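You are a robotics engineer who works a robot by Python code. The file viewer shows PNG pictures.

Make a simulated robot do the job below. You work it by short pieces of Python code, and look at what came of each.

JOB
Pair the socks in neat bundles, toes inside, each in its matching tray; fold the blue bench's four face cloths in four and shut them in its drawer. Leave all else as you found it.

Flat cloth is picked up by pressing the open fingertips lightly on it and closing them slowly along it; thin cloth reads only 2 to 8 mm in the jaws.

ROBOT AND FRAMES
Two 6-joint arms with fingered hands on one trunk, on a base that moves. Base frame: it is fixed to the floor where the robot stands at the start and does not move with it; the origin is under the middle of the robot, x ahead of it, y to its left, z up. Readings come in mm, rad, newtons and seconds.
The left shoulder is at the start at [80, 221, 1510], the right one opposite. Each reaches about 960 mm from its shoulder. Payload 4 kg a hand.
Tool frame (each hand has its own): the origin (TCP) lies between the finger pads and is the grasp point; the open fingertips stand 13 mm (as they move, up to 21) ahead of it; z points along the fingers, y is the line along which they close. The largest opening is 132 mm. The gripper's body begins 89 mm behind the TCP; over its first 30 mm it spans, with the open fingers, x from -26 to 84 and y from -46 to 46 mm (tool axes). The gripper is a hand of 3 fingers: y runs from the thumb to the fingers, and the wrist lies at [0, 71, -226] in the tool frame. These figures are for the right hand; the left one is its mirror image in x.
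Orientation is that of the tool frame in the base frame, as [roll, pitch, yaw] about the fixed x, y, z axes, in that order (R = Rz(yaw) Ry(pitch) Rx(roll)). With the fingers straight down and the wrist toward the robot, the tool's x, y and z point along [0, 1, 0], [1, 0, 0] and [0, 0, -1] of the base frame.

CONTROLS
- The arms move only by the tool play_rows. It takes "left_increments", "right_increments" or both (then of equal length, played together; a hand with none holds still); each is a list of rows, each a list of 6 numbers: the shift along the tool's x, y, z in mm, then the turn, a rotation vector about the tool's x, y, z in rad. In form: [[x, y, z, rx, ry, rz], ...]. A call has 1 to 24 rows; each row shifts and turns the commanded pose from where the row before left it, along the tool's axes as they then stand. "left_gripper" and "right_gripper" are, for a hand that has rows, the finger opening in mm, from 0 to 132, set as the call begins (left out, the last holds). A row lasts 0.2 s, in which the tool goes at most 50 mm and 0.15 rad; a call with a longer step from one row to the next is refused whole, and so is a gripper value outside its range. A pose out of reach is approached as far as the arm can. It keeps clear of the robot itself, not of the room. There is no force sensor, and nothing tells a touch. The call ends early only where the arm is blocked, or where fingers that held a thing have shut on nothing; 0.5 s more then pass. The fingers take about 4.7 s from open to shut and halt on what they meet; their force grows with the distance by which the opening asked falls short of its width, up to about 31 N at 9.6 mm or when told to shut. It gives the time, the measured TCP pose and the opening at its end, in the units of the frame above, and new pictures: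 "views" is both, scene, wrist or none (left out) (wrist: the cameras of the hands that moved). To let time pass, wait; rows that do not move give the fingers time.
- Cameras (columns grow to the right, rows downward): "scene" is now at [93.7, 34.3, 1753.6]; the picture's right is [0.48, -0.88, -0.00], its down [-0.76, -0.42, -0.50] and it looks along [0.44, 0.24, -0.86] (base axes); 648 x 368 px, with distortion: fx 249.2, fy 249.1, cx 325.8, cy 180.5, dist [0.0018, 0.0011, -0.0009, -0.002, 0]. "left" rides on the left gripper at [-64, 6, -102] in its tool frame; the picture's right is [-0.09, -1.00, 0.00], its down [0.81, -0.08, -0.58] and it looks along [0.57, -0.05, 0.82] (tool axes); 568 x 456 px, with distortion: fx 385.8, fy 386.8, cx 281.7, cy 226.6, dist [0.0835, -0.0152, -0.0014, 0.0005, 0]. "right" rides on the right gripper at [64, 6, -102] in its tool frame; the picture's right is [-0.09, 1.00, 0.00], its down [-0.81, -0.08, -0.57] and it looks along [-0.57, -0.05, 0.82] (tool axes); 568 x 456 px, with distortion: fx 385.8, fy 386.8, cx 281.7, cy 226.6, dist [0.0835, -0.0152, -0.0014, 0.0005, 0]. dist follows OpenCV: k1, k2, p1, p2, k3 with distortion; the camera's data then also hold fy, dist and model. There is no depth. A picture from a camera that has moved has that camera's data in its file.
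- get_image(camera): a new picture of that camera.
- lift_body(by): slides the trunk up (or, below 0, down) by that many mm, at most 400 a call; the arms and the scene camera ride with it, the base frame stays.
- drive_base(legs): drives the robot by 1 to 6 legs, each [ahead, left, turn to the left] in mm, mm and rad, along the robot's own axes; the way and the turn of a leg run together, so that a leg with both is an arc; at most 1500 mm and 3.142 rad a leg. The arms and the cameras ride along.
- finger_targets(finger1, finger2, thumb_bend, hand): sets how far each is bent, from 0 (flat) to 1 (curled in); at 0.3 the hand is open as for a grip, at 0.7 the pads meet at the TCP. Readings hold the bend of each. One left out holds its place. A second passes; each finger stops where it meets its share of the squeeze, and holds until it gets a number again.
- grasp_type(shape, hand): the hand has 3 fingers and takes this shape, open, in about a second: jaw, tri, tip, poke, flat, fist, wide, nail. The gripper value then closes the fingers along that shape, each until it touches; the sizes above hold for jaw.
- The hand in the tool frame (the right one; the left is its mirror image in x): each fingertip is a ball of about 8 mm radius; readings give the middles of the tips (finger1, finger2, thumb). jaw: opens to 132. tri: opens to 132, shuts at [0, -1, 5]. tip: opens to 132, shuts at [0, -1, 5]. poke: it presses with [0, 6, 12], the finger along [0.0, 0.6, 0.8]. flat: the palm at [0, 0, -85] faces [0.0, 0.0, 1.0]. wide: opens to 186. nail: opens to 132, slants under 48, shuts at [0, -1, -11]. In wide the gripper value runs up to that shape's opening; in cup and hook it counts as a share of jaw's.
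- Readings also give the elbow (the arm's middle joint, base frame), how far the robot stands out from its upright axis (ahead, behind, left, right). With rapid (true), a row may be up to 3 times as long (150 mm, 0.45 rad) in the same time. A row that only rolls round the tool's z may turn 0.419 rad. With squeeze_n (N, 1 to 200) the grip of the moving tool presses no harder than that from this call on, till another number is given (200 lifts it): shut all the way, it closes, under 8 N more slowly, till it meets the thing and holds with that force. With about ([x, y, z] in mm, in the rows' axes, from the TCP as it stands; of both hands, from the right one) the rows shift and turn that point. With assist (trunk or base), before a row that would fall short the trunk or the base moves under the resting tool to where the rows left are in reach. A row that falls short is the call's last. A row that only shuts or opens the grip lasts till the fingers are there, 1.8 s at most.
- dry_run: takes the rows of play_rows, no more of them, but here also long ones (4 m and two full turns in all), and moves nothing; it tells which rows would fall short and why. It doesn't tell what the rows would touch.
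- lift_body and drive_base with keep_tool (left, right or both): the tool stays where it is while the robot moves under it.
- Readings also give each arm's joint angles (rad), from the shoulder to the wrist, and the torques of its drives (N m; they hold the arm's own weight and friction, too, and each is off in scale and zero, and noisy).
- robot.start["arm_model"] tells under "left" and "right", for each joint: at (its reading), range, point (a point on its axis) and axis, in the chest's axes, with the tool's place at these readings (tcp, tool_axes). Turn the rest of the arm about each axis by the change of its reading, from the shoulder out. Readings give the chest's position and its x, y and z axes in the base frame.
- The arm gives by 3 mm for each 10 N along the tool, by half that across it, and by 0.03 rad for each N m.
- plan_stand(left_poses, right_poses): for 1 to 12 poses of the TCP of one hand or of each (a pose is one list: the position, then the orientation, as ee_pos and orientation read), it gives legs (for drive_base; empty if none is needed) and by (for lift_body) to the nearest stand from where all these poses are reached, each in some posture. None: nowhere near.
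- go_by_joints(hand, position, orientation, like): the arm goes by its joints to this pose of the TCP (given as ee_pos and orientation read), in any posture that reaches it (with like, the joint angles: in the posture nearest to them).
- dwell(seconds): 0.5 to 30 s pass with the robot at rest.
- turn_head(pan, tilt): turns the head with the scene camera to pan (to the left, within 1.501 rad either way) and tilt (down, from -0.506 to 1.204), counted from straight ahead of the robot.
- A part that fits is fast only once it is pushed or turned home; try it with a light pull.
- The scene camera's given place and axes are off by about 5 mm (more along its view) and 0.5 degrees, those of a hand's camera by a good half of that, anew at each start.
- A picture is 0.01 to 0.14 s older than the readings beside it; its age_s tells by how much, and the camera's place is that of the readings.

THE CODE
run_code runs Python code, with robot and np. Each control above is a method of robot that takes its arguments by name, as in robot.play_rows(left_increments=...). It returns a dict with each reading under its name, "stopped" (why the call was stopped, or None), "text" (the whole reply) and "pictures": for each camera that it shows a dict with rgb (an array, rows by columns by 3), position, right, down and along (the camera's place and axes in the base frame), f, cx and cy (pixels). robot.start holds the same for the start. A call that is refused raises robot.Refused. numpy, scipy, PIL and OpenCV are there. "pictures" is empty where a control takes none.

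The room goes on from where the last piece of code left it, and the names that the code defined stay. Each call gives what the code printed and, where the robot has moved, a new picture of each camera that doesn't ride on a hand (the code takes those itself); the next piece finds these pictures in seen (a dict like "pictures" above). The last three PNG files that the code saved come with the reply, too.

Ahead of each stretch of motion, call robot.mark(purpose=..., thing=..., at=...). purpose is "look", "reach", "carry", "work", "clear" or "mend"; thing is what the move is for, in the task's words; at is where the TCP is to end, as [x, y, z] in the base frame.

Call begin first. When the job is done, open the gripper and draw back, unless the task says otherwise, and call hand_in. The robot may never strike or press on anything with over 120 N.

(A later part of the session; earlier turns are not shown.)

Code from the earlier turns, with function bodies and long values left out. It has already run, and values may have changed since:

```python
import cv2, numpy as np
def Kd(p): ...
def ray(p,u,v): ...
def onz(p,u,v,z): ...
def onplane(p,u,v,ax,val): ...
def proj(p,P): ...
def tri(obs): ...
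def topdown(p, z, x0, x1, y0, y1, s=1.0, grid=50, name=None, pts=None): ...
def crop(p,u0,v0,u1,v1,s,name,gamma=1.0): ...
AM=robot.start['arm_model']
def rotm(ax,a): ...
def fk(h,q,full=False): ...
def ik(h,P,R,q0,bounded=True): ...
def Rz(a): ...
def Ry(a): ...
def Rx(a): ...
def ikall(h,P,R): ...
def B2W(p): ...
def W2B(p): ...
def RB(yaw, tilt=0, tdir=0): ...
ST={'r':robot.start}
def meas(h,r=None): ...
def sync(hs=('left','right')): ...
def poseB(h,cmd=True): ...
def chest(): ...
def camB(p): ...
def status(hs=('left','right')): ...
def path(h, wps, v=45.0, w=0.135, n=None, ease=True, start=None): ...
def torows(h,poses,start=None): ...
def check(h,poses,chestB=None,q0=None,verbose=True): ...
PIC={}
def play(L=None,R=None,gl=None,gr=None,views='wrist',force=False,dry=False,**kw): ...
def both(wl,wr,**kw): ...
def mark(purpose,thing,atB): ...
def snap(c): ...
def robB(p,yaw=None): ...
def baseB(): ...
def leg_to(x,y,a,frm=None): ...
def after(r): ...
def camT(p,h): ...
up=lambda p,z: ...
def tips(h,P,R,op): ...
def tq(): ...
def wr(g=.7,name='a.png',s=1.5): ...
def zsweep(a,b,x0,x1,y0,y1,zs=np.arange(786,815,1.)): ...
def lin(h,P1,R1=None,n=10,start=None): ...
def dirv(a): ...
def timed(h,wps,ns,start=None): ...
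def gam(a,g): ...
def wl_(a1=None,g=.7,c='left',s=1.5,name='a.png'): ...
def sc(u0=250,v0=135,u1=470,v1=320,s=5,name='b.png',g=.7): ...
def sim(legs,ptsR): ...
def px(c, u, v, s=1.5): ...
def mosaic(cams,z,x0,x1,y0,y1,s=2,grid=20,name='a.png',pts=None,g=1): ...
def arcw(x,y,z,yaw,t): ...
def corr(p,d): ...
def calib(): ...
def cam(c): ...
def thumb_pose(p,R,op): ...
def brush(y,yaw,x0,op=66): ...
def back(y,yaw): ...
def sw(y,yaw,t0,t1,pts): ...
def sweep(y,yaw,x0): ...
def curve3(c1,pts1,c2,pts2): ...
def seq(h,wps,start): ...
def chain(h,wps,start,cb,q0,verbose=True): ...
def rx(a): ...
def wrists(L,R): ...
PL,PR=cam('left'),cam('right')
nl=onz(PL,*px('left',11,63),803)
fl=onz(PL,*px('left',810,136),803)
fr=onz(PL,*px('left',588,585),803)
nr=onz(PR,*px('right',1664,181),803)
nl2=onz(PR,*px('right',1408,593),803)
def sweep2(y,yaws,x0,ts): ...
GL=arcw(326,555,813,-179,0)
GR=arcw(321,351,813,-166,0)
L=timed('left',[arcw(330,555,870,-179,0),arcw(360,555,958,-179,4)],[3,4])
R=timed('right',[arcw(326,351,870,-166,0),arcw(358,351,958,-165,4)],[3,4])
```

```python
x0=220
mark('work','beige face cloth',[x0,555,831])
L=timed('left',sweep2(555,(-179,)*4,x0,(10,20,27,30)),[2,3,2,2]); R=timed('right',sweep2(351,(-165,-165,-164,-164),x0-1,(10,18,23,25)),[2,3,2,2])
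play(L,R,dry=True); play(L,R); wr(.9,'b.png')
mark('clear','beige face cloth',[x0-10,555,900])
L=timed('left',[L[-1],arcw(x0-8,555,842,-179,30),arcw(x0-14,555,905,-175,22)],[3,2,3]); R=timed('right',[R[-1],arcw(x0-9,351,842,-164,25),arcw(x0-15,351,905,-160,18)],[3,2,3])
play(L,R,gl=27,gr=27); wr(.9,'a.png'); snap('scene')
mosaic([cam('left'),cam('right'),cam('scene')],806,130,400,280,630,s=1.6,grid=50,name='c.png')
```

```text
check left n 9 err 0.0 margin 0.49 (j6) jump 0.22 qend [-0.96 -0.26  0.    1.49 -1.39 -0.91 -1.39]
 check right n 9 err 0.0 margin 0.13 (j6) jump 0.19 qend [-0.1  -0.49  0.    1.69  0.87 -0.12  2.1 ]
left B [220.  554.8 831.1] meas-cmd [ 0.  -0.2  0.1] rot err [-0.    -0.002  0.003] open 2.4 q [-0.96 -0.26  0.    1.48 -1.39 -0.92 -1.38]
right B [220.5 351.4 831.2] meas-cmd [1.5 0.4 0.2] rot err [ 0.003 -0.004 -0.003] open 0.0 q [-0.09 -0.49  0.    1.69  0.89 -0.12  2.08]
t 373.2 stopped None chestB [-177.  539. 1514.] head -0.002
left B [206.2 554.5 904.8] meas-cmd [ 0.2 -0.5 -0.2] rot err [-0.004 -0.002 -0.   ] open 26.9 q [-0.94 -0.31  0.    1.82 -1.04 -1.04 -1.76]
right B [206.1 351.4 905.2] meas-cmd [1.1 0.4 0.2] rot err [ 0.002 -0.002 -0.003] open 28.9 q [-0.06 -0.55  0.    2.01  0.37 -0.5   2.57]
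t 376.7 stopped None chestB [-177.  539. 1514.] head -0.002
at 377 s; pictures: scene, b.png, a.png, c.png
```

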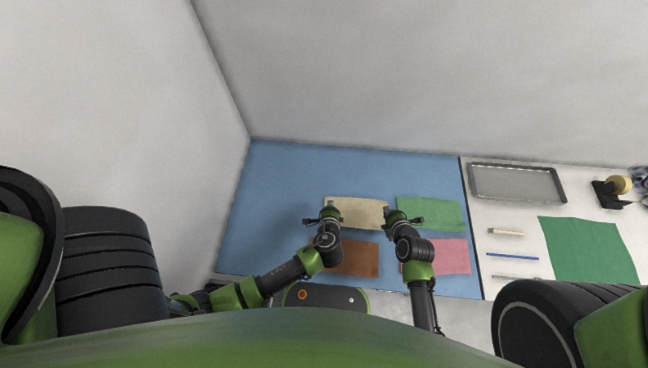

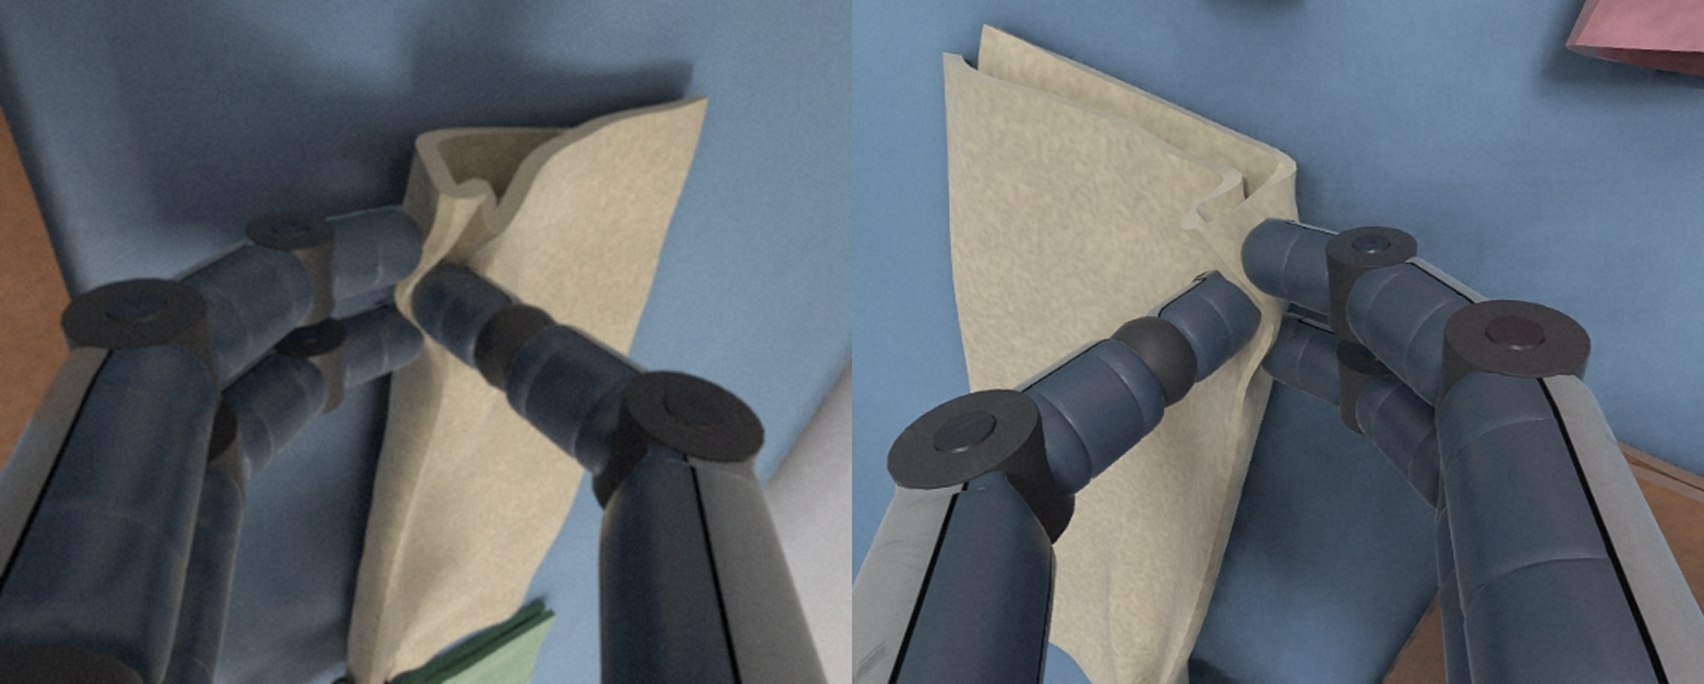

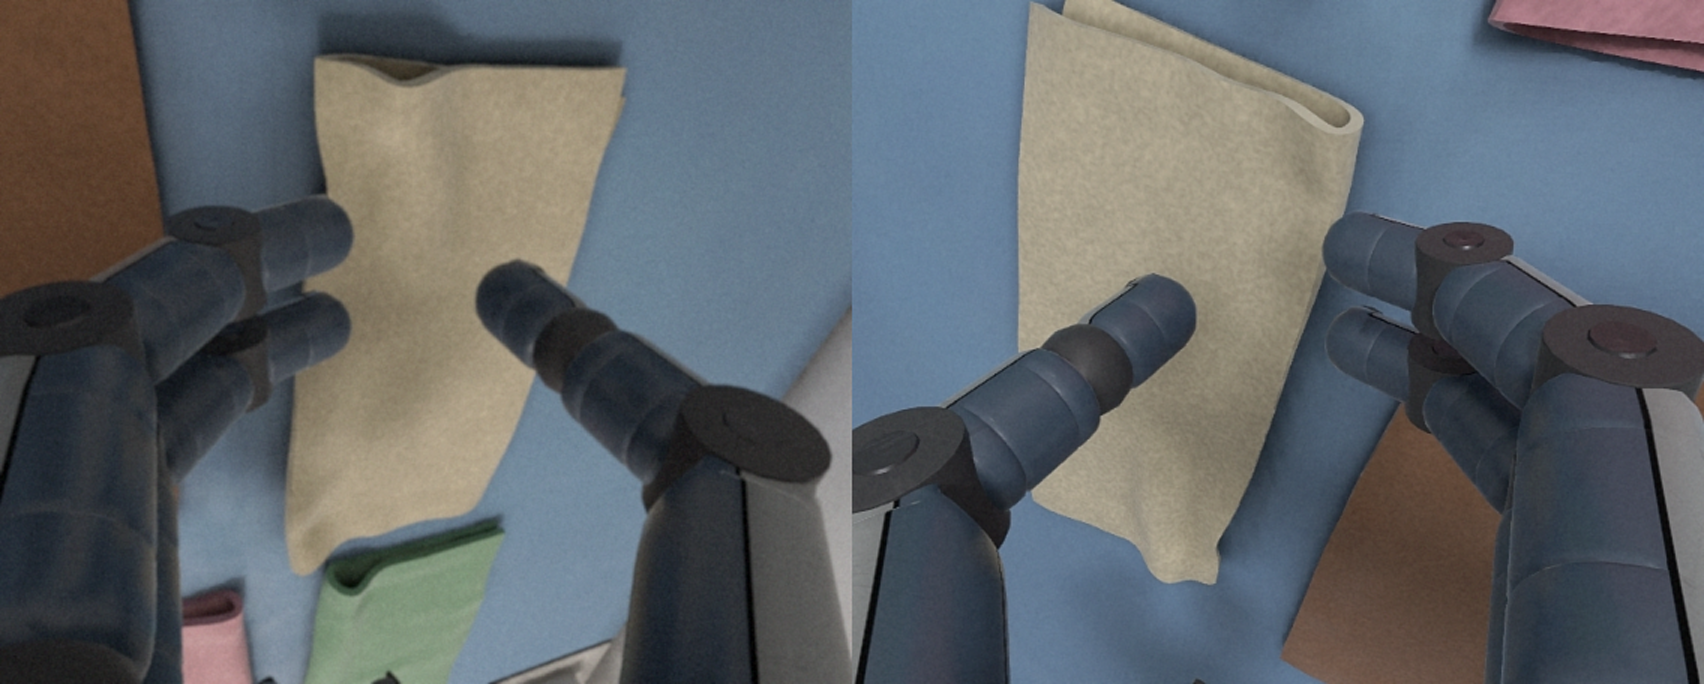

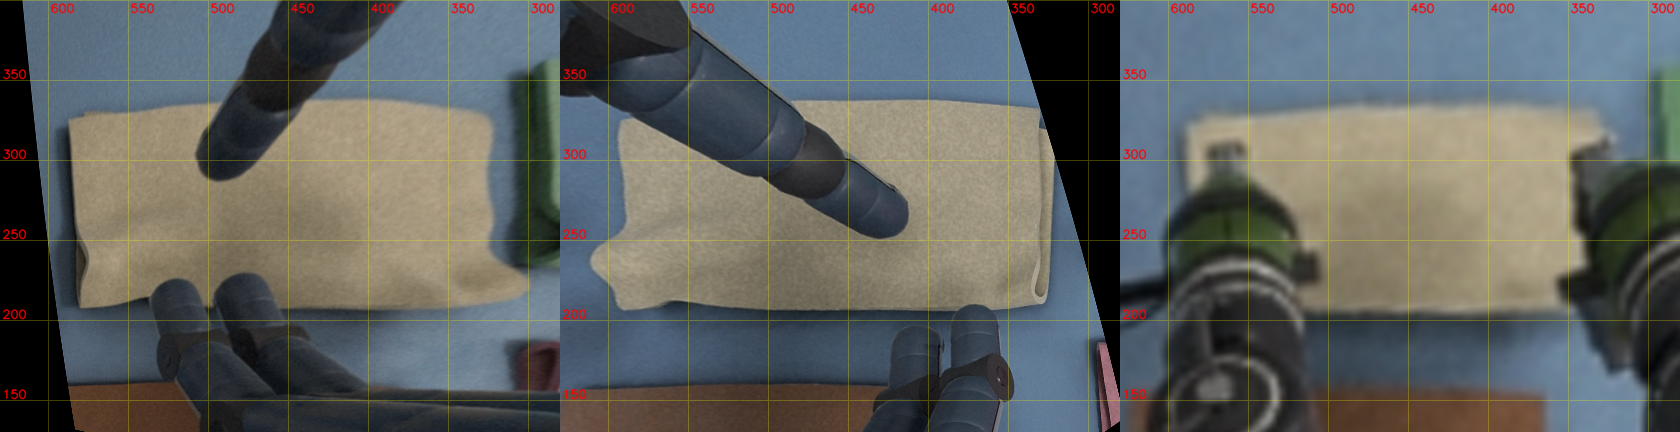

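```python
qR=ST['r']['right_joint angles']; qL=ST['r']['left_joint angles']
for cb in [(-600,300,1400,0),(-640,300,1360,0),(-640,360,1360,0),(-680,300,1340,0)]:
    print(cb)
    d=np.array([cb[0]+177,cb[1]-539,cb[2]-1514]); P,Rr=poseB('right'); s0=(P+d,Rr)
    q=chain('right',[arcw(-170,200,780,-80,40),arcw(-90,285,722,0,80)],s0,cb,qR)
    q=chain('right',[arcw(5,285,707,0,80)],arcw(-90,285,722,0,80),cb,q)
    q=chain('right',[arcw(-330,285,707,0,72)],arcw(5,285,707,0,80),cb,q)
print(np.round(AM['right']['axis'],2),np.round(AM['right']['point']))
```

```text
(-600, 300, 1400, 0)
 check right n 24 err 0.0 margin 0.51 (j6) jump 0.17 qend [-0.75 -0.05  0.    1.14 -0.76 -0.69  1.25]
 check right n 3 err 0.0 margin 0.70 (j3) jump 0.17 qend [-0.58  0.22  0.    0.73 -0.83 -0.49  1.23]
 check right n 9 err 0.0 margin 0.29 (j0) jump 0.18 qend [-1.57 -0.32  0.    1.42 -0.61 -1.18  1.83]
(-640, 300, 1360, 0)
 check right n 24 err 0.0 margin 0.51 (j6) jump 0.15 qend [-0.67 -0.03  0.    1.25 -0.63 -0.74  1.04]
 check right n 3 err 0.0 margin 0.82 (j3) jump 0.16 qend [-0.52  0.24  0.    0.86 -0.64 -0.57  0.98]
 check right n 9 err 0.0 margin 0.48 (j0) jump 0.16 qend [-1.38 -0.36  0.    1.59 -0.6  -1.18  1.6 ]
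(-640, 360, 1360, 0)
 check right n 24 err 0.0 margin 0.55 (j6) jump 0.20 qend [-0.51 -0.12  0.    1.34 -0.54 -0.66  0.84]
 check right n 3 err 0.0 margin 0.95 (j3) jump 0.14 qend [-0.39  0.15  0.    0.99 -0.5  -0.53  0.75]
 check right n 9 err 0.0 margin 0.56 (j0) jump 0.19 qend [-1.31 -0.5   0.    1.67 -0.61 -1.09  1.58]
(-680, 300, 1340, 0)
 check right n 24 err 0.0 margin 0.50 (j6) jump 0.14 qend [-0.6   0.03  0.    1.24 -0.56 -0.75  0.91]
 check right n 3 err 0.0 margin 0.77 (j3) jump 0.18 qend [-0.48  0.32  0.    0.8  -0.59 -0.57  0.89]
 check right n 9 err 0.0 margin 0.66 (j0) jump 0.16 qend [-1.2  -0.36  0.    1.65 -0.57 -1.14  1.41]
[[ 0.    0.   -1.  ]
 [ 0.44 -0.9   0.  ]
 [ 0.    0.    0.  ]
 [ 0.44 -0.9   0.  ]
 [ 0.88  0.43 -0.22]
 [ 0.36 -0.88 -0.3 ]
 [-0.64  0.   -0.77]] [[  77. -222.  104.]
 [  77. -222.    0.]
 [ 101. -210. -109.]
 [ 190. -166. -355.]
 [ 278. -123. -416.]
 [ 482.  -22. -466.]
 [ 437.  -22. -520.]]
at 377 s; pictures: none, as the robot has not moved
```

```python
mark('reach','drawer',[-90,285,722])
r=robot.drive_base(legs=[leg_to(-610,310,0)]); after(r)
snap('left');snap('right'); wr(.8,'a.png'); sc(270,130,430,230,8,g=.7)
```

```text
base [-607.215  311.733   -0.001]
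left B [-220.5  328.5  904. ] meas-cmd [0. 0. 0.] rot err [0. 0. 0.] open 26.9 q [-0.94 -0.31  0.    1.82 -1.04 -1.04 -1.76]
right B [-219.9  125.4  904.7] meas-cmd [0. 0. 0.] rot err [0. 0. 0.] open 28.9 q [-0.06 -0.55  0.    2.01  0.37 -0.5   2.57]
t 379.7 stopped None chestB [-603.  312. 1514.] head -0.001
at 380 s; pictures: scene, a.png, b.png
```

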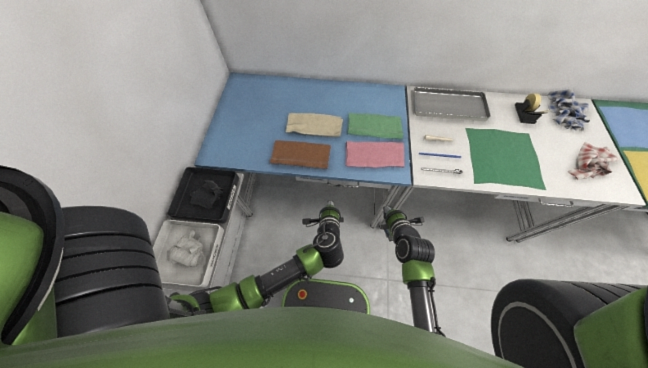

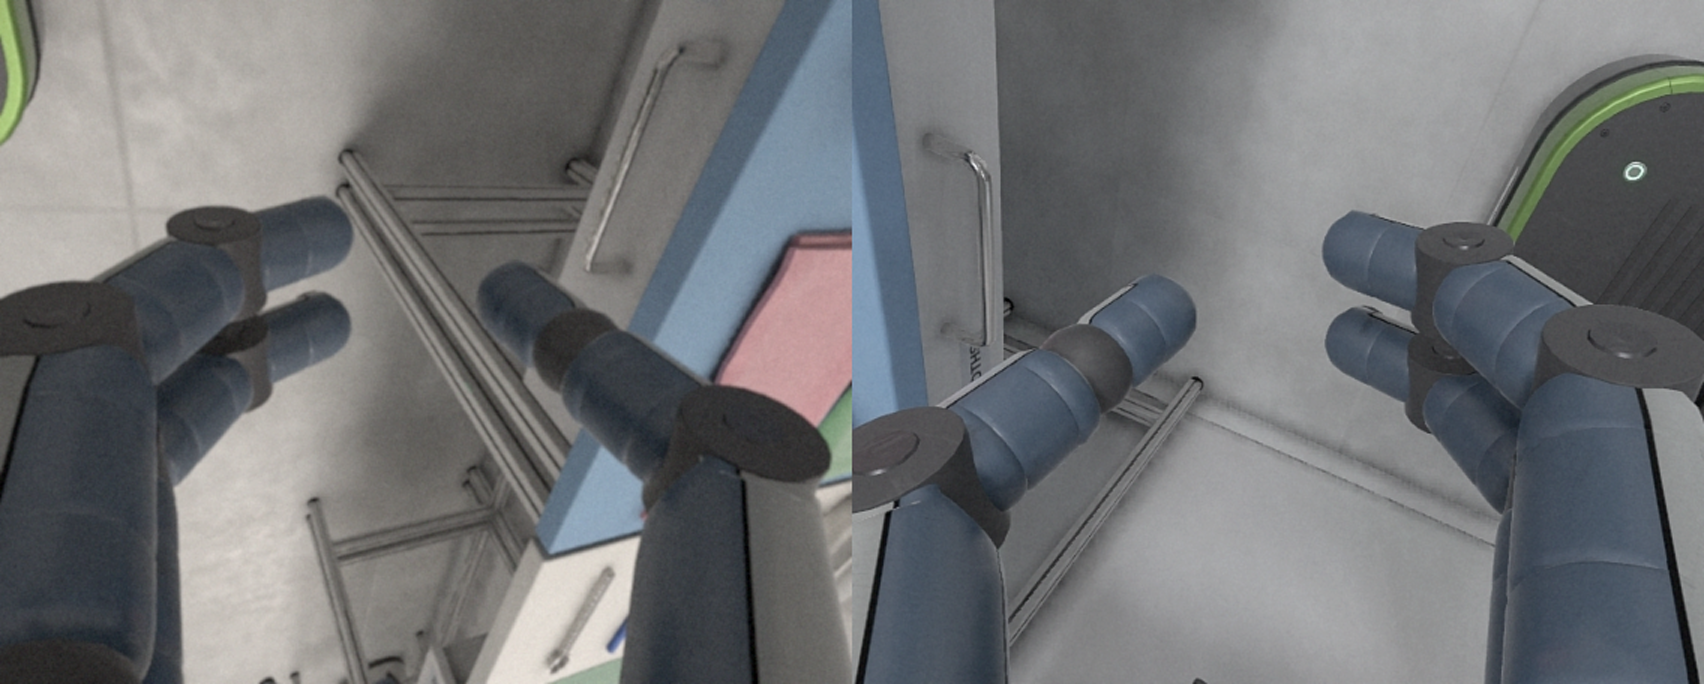

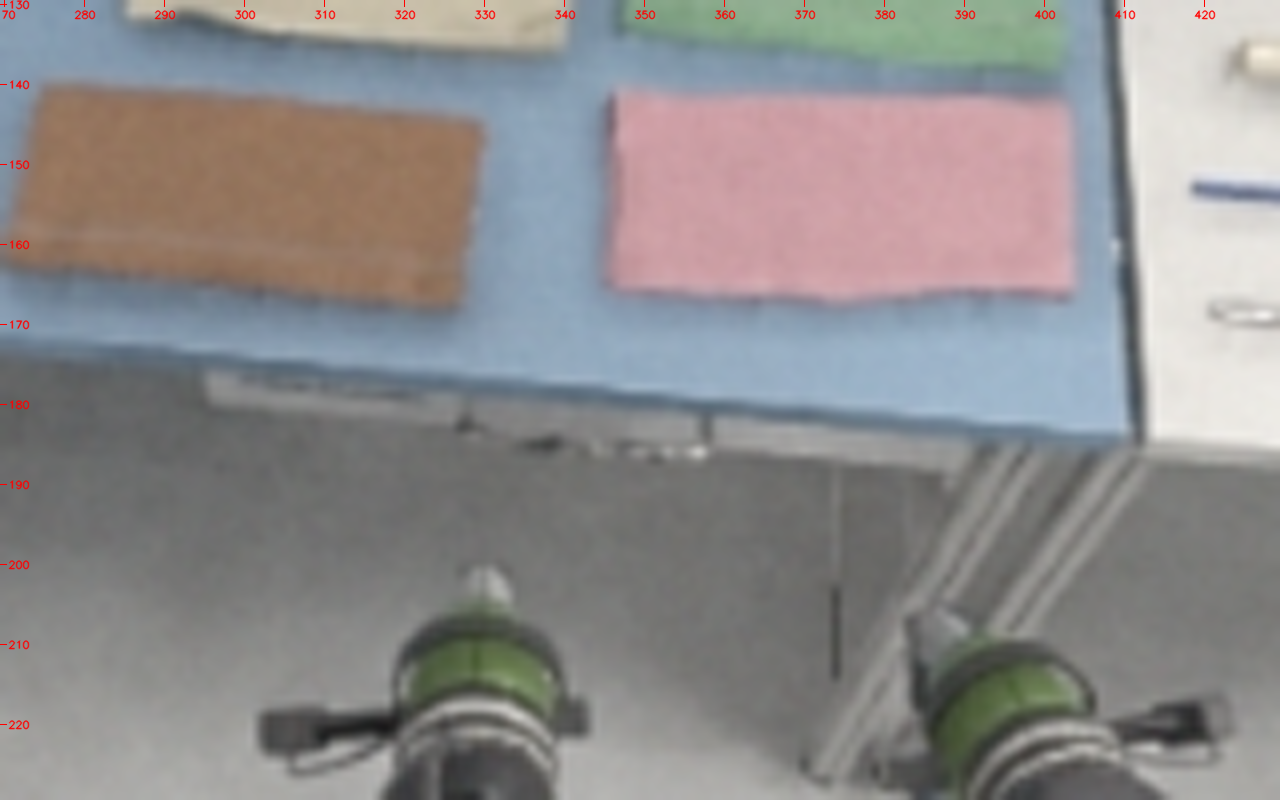

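```python
PLd,PRd=cam('left'),cam('right')
crop(PLd,360,0,520,210,5,'a.png',gamma=.7); crop(PRd,20,60,140,270,5,'b.png',gamma=.7)
print('left bend',tri([(PLd,*px('left',668,58)),(PRd,*px('right',984,342))]))
print('right bend',tri([(PLd,*px('left',591,265)),(PRd,*px('right',982,163))]))
print('left foot',tri([(PLd,*px('left',715,55)),(PRd,*px('right',948,330))]))
print('right foot',tri([(PLd,*px('left',628,267)),(PRd,*px('right',932,142))]))
print('bar'); curve3(PLd,[px('left',655,85),px('left',630,155),px('left',605,222)],PRd,[px('right',985,175),px('right',986,250),px('right',987,335)])
print('front lower edge'); curve3(PLd,[px('left',648,30),px('left',600,165),px('left',560,275)],PRd,[px('right',995,0),px('right',999,170),px('right',1003,350)])
print('top edge'); curve3(PLd,[px('left',826,0),px('left',700,255),px('left',550,552)],PRd,[px('right',853,10),px('right',868,200),px('right',888,400)])
print('under edge'); curve3(PLd,[px('left',786,0),px('left',700,180),px('left',632,325)],PRd,[px('right',879,0),px('right',900,200),px('right',925,400)])
```

```text
left bend (array([  3.378, 352.978, 715.572]), [array([1. , 0.2]), array([ 0.9, -0.1])])
right bend (array([  7.837, 221.11 , 712.122]), [array([-2.2, -0.5]), array([-2.9, -0. ])])
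left foot (array([ 34.492, 357.057, 715.524]), [array([-0.4, -0.1]), array([-0.4,  0.1])])
right foot (array([ 39.496, 219.656, 714.606]), [array([-2.4, -0.6]), array([-3.4, -0. ])])
bar
(436.5, 56.5) [  8.9 337.4 707.1] 0.0
(419.8333333333333, 103.16666666666667) [ -6.9 303.  725.9] 0.0
(403.1666666666667, 147.83333333333334) [-17.8 266.5 738.7] 0.0
front lower edge
(431.8333333333333, 19.833333333333332) [ 58.2 355.5 629.3] 0.0
(399.8333333333333, 109.83333333333333) [ 45.8 267.6 645.9] 0.0
(373.1666666666667, 183.16666666666666) [ 38.5 177.1 655.1] 0.1
top edge
(550.5, -0.16666666666666669) [ 64.6 390.2 741.3] 0.0
(466.5, 169.83333333333334) [  0.9 274.2 795.1] 0.0
(366.5, 367.8333333333333) [-73.9 113.7 853.1] 3.6
under edge
(523.8333333333334, -0.16666666666666669) [ 19.2 387.8 755.5] 1.8
(466.5, 119.83333333333333) [  7.1 305.1 768.1] 0.0
(421.1666666666667, 216.5) [ -0.1 214.3 775.8] 0.0
at 380 s; pictures: a.png, b.png
```

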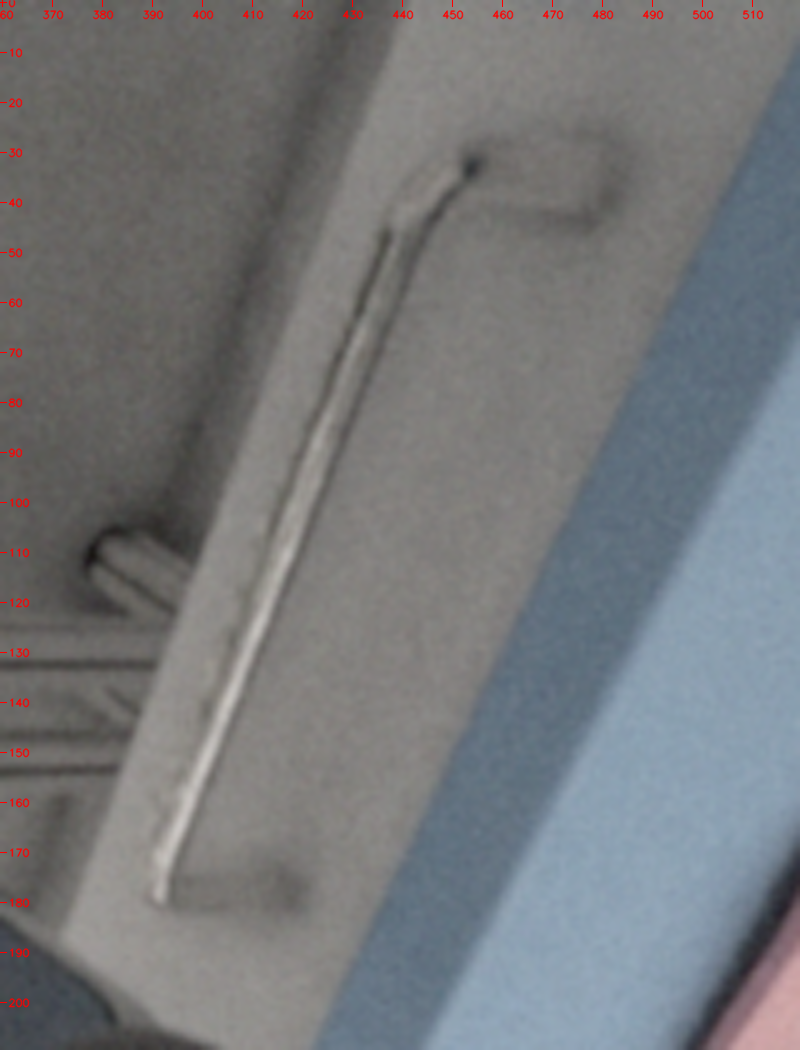

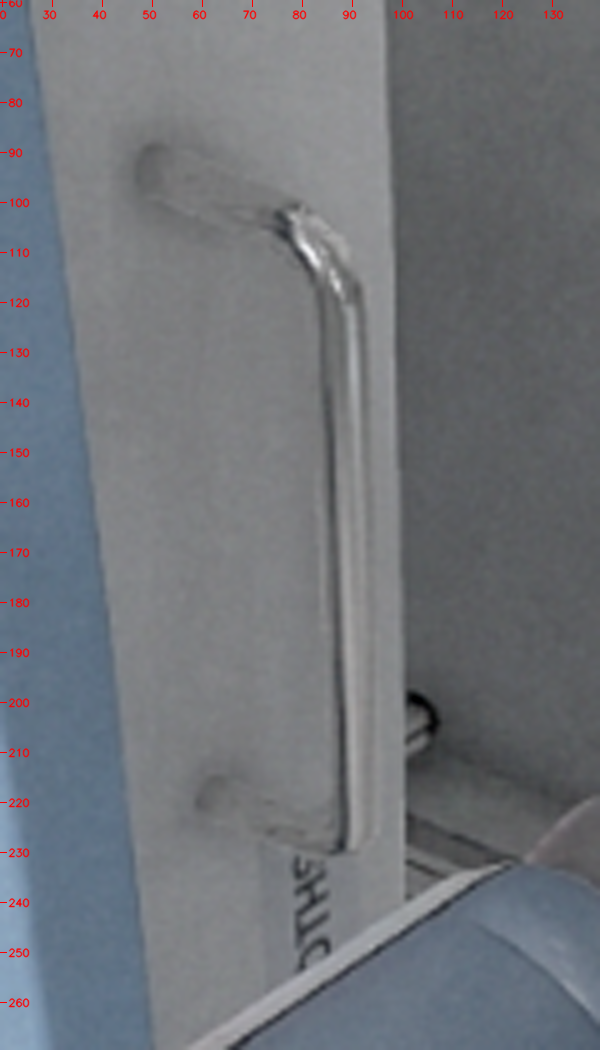

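```python
mark('reach','drawer',[-80,288,730])
L,R=both([arcw(-150,450,980,-130,12),arcw(-75,495,1030,-90,6)],[arcw(-185,160,900,-85,38),arcw(-80,288,853,0,80)],w=.145)
play(L,R,dry=True); print('gap',wrists(L,R))
play(L,R,gl=44,gr=44,views=None)
r=robot.lift_body(by=-125); after(r)
snap('left');snap('right'); wr(.8,'a.png')
```

```text
check left n 22 err 0.0 margin 0.05 (j5) jump 0.05 qend [-0.25  0.2   0.    1.78 -0.77 -1.95 -1.59]
 check right n 22 err 0.0 margin 0.56 (j6) jump 0.24 qend [-0.7  -0.07  0.    1.21 -0.7  -0.7   1.14]
gap 227.6129794584801
left B [ -76.3  493.9 1031. ] meas-cmd [-1.3 -1.1  1. ] rot err [-0.004 -0.     0.001] open 42.5 q [-0.25  0.19  0.    1.79 -0.77 -1.96 -1.6 ]
right B [-81.  287.5 853.7] meas-cmd [-1.  -0.5  0.7] rot err [-0.    -0.003 -0.004] open 44.2 q [-0.7  -0.08  0.    1.22 -0.71 -0.7   1.15]
t 384.6 stopped None chestB [-603.  311. 1514.] head -0.001
base [-607.597  311.577   -0.001]
left B [-76.6 494.  906.6] meas-cmd [0. 0. 0.] rot err [0. 0. 0.] open 42.5 q [-0.25  0.19  0.    1.79 -0.77 -1.96 -1.6 ]
right B [-81.9 287.5 729.6] meas-cmd [0. 0. 0.] rot err [0. 0. 0.] open 44.2 q [-0.7  -0.08  0.    1.23 -0.7  -0.71  1.15]
t 386.6 stopped None chestB [-604.  311. 1389.] head -0.001
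at 387 s; pictures: scene, a.png
```

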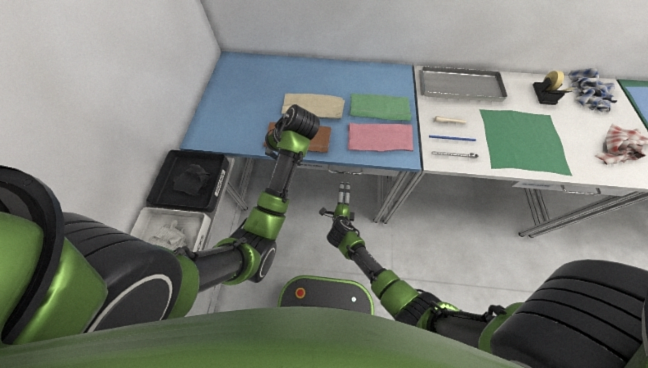

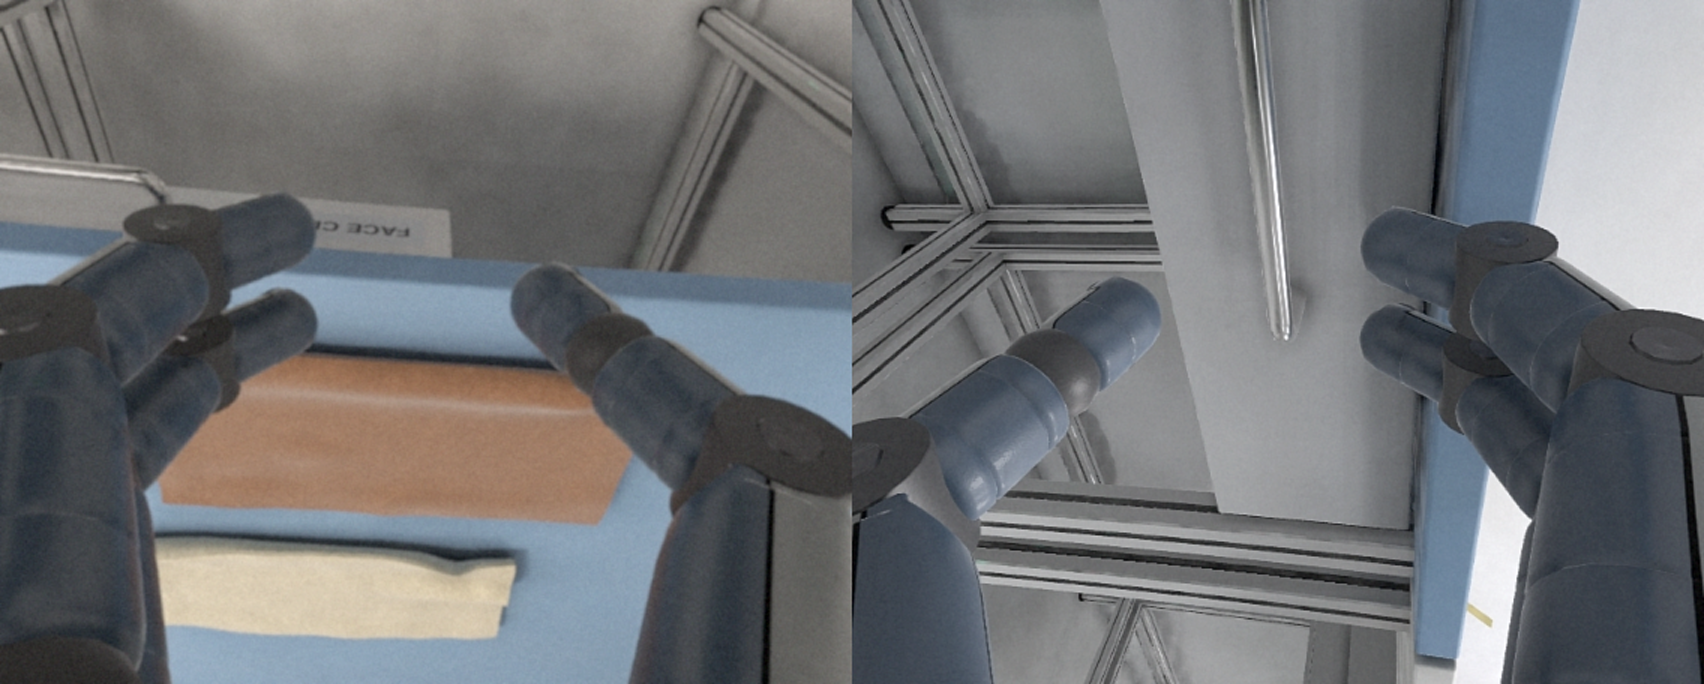

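```python
PLe,PRe=cam('left'),cam('right')
def yline(obs):
    # line parallel to y: least squares (x,z) from rays
    A=[];b=[]
    for c,u,v in obs:
        o,r=ray(c,u,v); n=np.array([r[2],-r[0]]); n/=np.linalg.norm(n); A.append(n); b.append(n@o[[0,2]])
    X=np.linalg.lstsq(np.array(A),np.array(b),rcond=None)[0]; return np.round(X,1),np.round(np.array(A)@X-b,1)
print('bar',yline([(PRe,*px('right',1250,5)),(PRe,*px('right',1268,180)),(PRe,*px('right',1280,310)),(PLe,*px('left',5,164)),(PLe,*px('left',120,176)),(PLd,436,56),(PLd,405,145),(PRd,88,125),(PRd,91,215)]))
print('front bottom',yline([(PRe,*px('right',1100,5)),(PRe,*px('right',1217,505)),(PLe,*px('left',448,209)),(PLe,*px('left',250,193)),(PRd,96,60),(PRd,100,230),(PLd,438,0),(PLd,372,186)]))
print('top under',yline([(PRe,*px('right',1476,5)),(PRe,*px('right',1420,650)),(PLe,*px('left',5,223)),(PLe,*px('left',840,281)),(PRd,26,60),(PRd,50,265),(PLd,520,8),(PLd,423,207)]))
print('top upper',yline([(PRe,*px('right',1579,5)),(PRe,*px('right',1457,650)),(PLe,*px('left',5,251)),(PLe,*px('left',840,313))]))
for nm,c,p in [('front right end',PRe,px('right',1217,510)),('front right top',PRe,px('right',1410,528)),('front left end',PLe,px('left',448,209))]:
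    o,r=ray(c,*p); print(nm,np.round(o+r*(35-o[0])/r[0]))
```

```text
bar (array([  0.1, 717.4]), array([-0.2,  0.1, -0.1, -0. ,  0. , -1.3,  2.8, -0.4, -0.9]))
front bottom (array([ 33.6, 659.4]), array([-0.5,  0.7, -0.6,  0.4,  1.8,  0.2, -2.7,  0.7]))
top under (array([ -5.3, 776.6]), array([-1.5,  0.9,  1.1, -2.7,  1.2,  0.1,  0.1,  0.5]))
top upper (array([ -5. , 797.4]), array([ 1.1, -1.1,  0.5, -0.5]))
front right end [ 35.  73. 659.]
front right top [ 35.  72. 771.]
front left end [ 35. 518. 655.]
at 387 s; pictures: none, as the robot has not moved
```

```python
Pm,Rm=poseB('right',False)
def intool(c,p,xt,Pm,Rm):
    o,r=ray(c,*p); o=Rm.T@(o-Pm); r=Rm.T@r; return np.round(o+r*(xt-o[0])/r[0],1)
for nm,p,xt in [('distal cap',(1508,240),22),('distal cap outer',(1558,243),22),('mid cap',(1652,340),25),('mid cap inner',(1570,345),25),('thumb mid cap',(868,460),13)]:
    print(nm,intool(PRe,px('right',*p),xt,Pm,Rm))
Pm2,Rm2=np.array([206.1,351.4,905.2]),RB(-160,18)
c=PIC['right']
print('at opening 29:',[intool(PRe,px('right',*p),xt,Pm,Rm) for p,xt in [((1464,240),22),((1620,340),25),((1700,355),25)]])
print('shut:',[intool(PRe,px('right',*p),xt,Pm,Rm) for p,xt in [((1378,248),22),((1535,333),25),((1612,342),25)]])
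```

```text
distal cap [ 22.   43.3 -15.4]
distal cap outer [ 22.   49.9 -17.9]
mid cap [ 25.   47.5 -47.8]
mid cap inner [ 25.   39.2 -47.7]
thumb mid cap [ 13.  -47.2 -46. ]
at opening 29: [array([ 22. ,  36.9, -14.1]), array([ 25. ,  44.4, -47.4]), array([ 25. ,  50.5, -50.9])]
shut: [array([ 22. ,  23.2, -14.3]), array([ 25. ,  36.5, -45. ]), array([ 25. ,  43.5, -47.7])]
at 387 s; pictures: none, as the robot has not moved
```

```python
H=arcw(7,288,716,0,81)
mark('reach','drawer',H[0])
play(R=timed('right',[arcw(-20,288,719,0,81),H],[3,3]),gr=32); a1=PIC['right']['rgb'].copy()
play(R=[H]*6,gr=0); wl_(a1,.8,'right',1.5,'b.png'); print(ST['r']['right_fingertips'])
mark('work','drawer',[-300,288,716])
play(R=timed('right',[arcw(-3,288,716,0,81),arcw(-45,288,716,0,81)],[2,4])); wl_(None,.8,'right',1.5,'a.png'); print(ST['r']['right_fingertips'],ST['r']['right_joint torques'])
```

```text
right B [  7.1 288.6 715.5] meas-cmd [ 0.1  0.6 -0.5] rot err [ 0.002 -0.002  0.003] open 30.6 q [-0.55  0.17  0.    0.88 -0.75 -0.53  1.11]
t 388.3 stopped None chestB [-604.  311. 1389.] head -0.001
right B [ 11.4 288.5 713.4] meas-cmd [ 4.4  0.5 -2.6] rot err [0.001 0.    0.003] open 1.0 q [-0.55  0.18  0.    0.86 -0.76 -0.52  1.12]
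t 390.9 stopped None chestB [-601.  311. 1389.] head -0.001
[[11.7, 0.8, 3.4], [-12.0, 2.1, 3.0], [0.8, -5.1, 0.6]]
right B [-43.2 287.7 713.5] meas-cmd [ 1.8 -0.3 -2.5] rot err [0.001 0.    0.002] open 0.0 q [-0.63  0.04  0.    1.04 -0.76 -0.6   1.17]
t 392.6 stopped None chestB [-603.  311. 1389.] head -0.001
[[12.0, -1.7, 1.6], [-12.2, -0.1, 2.3], [0.8, -5.1, 0.6]] [-1.1, 8.65, -0.26, 9.48, -1.28, 0.62, 0.27]
at 393 s; pictures: scene, b.png, a.png
```

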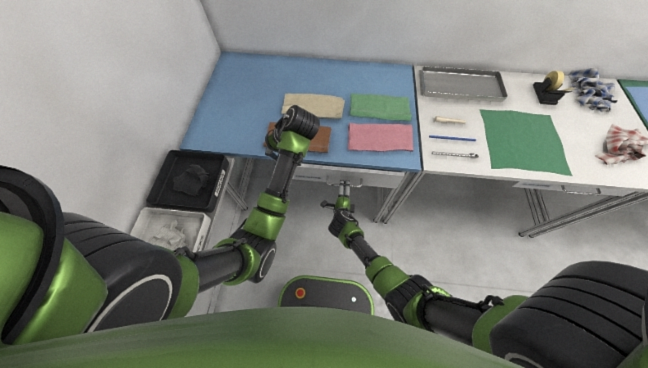

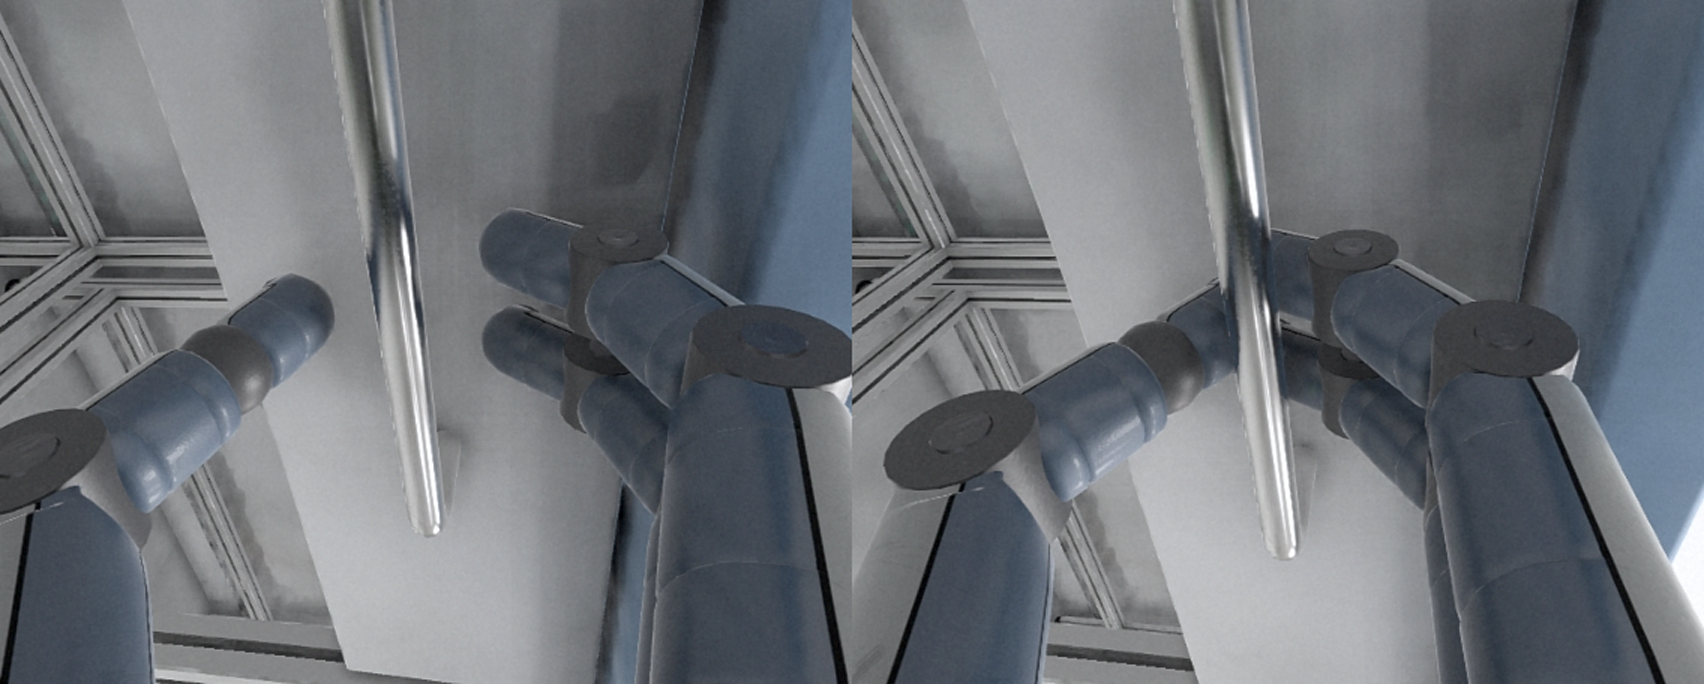

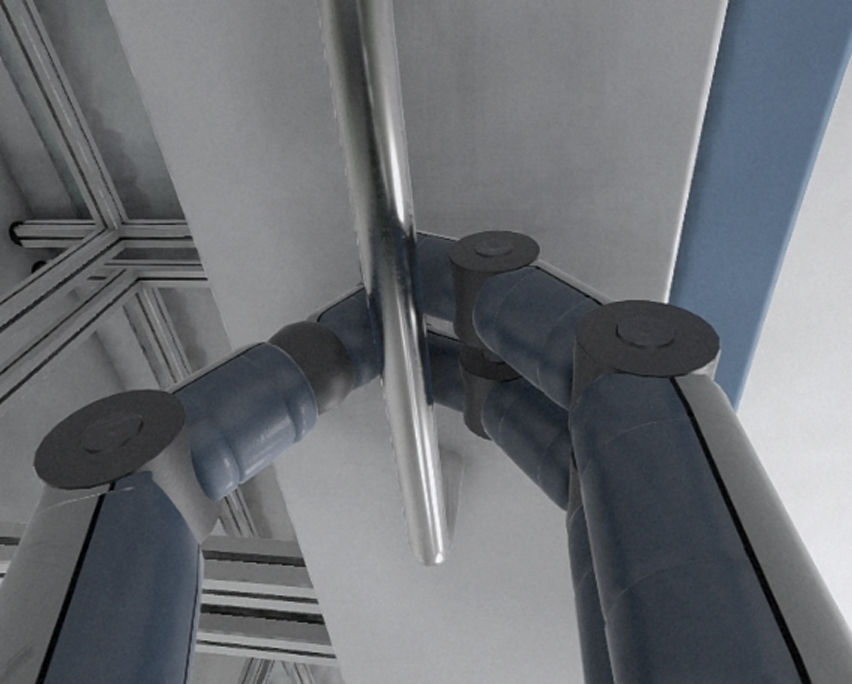

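```python
R=path('right',[arcw(-240,288,714,0,80)],v=25)
play(R=R); sc(270,130,430,260,7,g=.8)
```

```text
right B [-237.6  285.9  712.1] meas-cmd [ 2.4 -2.1 -1.9] rot err [-0.002 -0.001  0.002] open 0.0 q [-1.2  -0.29  0.    1.36 -0.83 -0.96  1.65]
t 395.1 stopped None chestB [-603.  311. 1389.] head -0.001
at 395 s; pictures: scene, b.png
```

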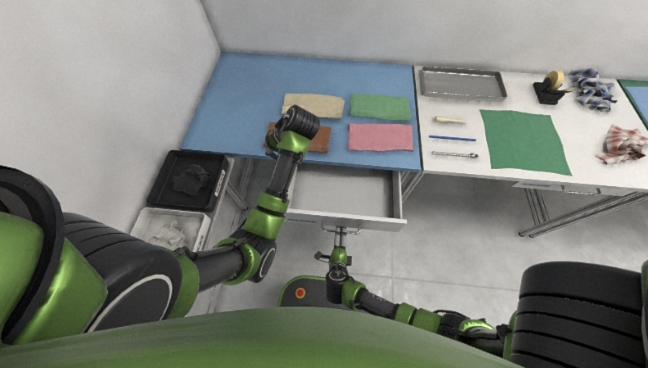

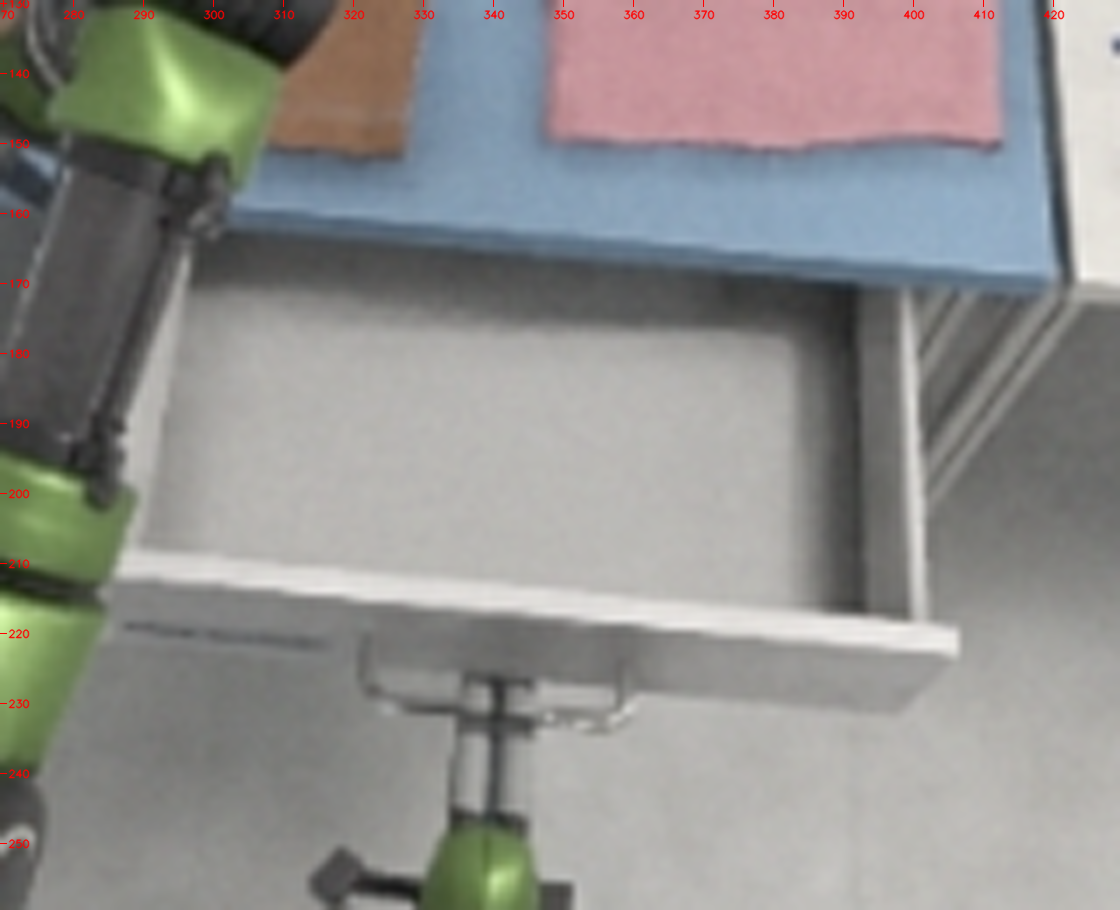

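```python
mark('work','drawer',[-335,285,713])
x=-240
while x>-335:
    x-=19
    play(R=lin('right',[x,285.5,713],RB(0,79),n=2),views=None)
    d=poseB('right',False)[0][0]-x
    if d>6 or ST['r']['stopped'] or ST['r']['right_opening']>4: break
sc(250,130,450,290,6,g=.8)
```

```text
right B [-256.5  285.2  711.6] meas-cmd [ 2.5 -0.3 -1.4] rot err [-0.004  0.     0.004] open 0.0 q [-1.27 -0.31  0.    1.39 -0.79 -1.01  1.68]
t 396.0 stopped None chestB [-604.  311. 1389.] head -0.001
right B [-275.3  285.   711.5] meas-cmd [ 2.7 -0.5 -1.5] rot err [-0.004  0.     0.006] open 0.0 q [-1.36 -0.32  0.    1.39 -0.78 -1.06  1.75]
t 396.9 stopped None chestB [-604.  311. 1389.] head -0.001
right B [-294.6  284.7  711.4] meas-cmd [ 2.4 -0.8 -1.6] rot err [-0.004  0.001  0.004] open 0.0 q [-1.46 -0.33  0.    1.4  -0.77 -1.12  1.82]
t 397.8 stopped None chestB [-604.  311. 1389.] head -0.001
right B [-313.8  284.5  711.4] meas-cmd [ 2.2 -1.  -1.6] rot err [-0.004  0.     0.004] open 0.0 q [-1.56 -0.33  0.    1.4  -0.75 -1.18  1.89]
t 398.7 stopped None chestB [-604.  311. 1389.] head -0.001
right B [-325.2  284.4  710.9] meas-cmd [ 9.8 -1.1 -2.1] rot err [-0.005  0.001  0.004] open 0.0 q [-1.62 -0.33  0.    1.4  -0.74 -1.22  1.94]
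t 399.6 stopped None chestB [-600.  311. 1389.] head -0.001
at 400 s; pictures: scene, b.png
```

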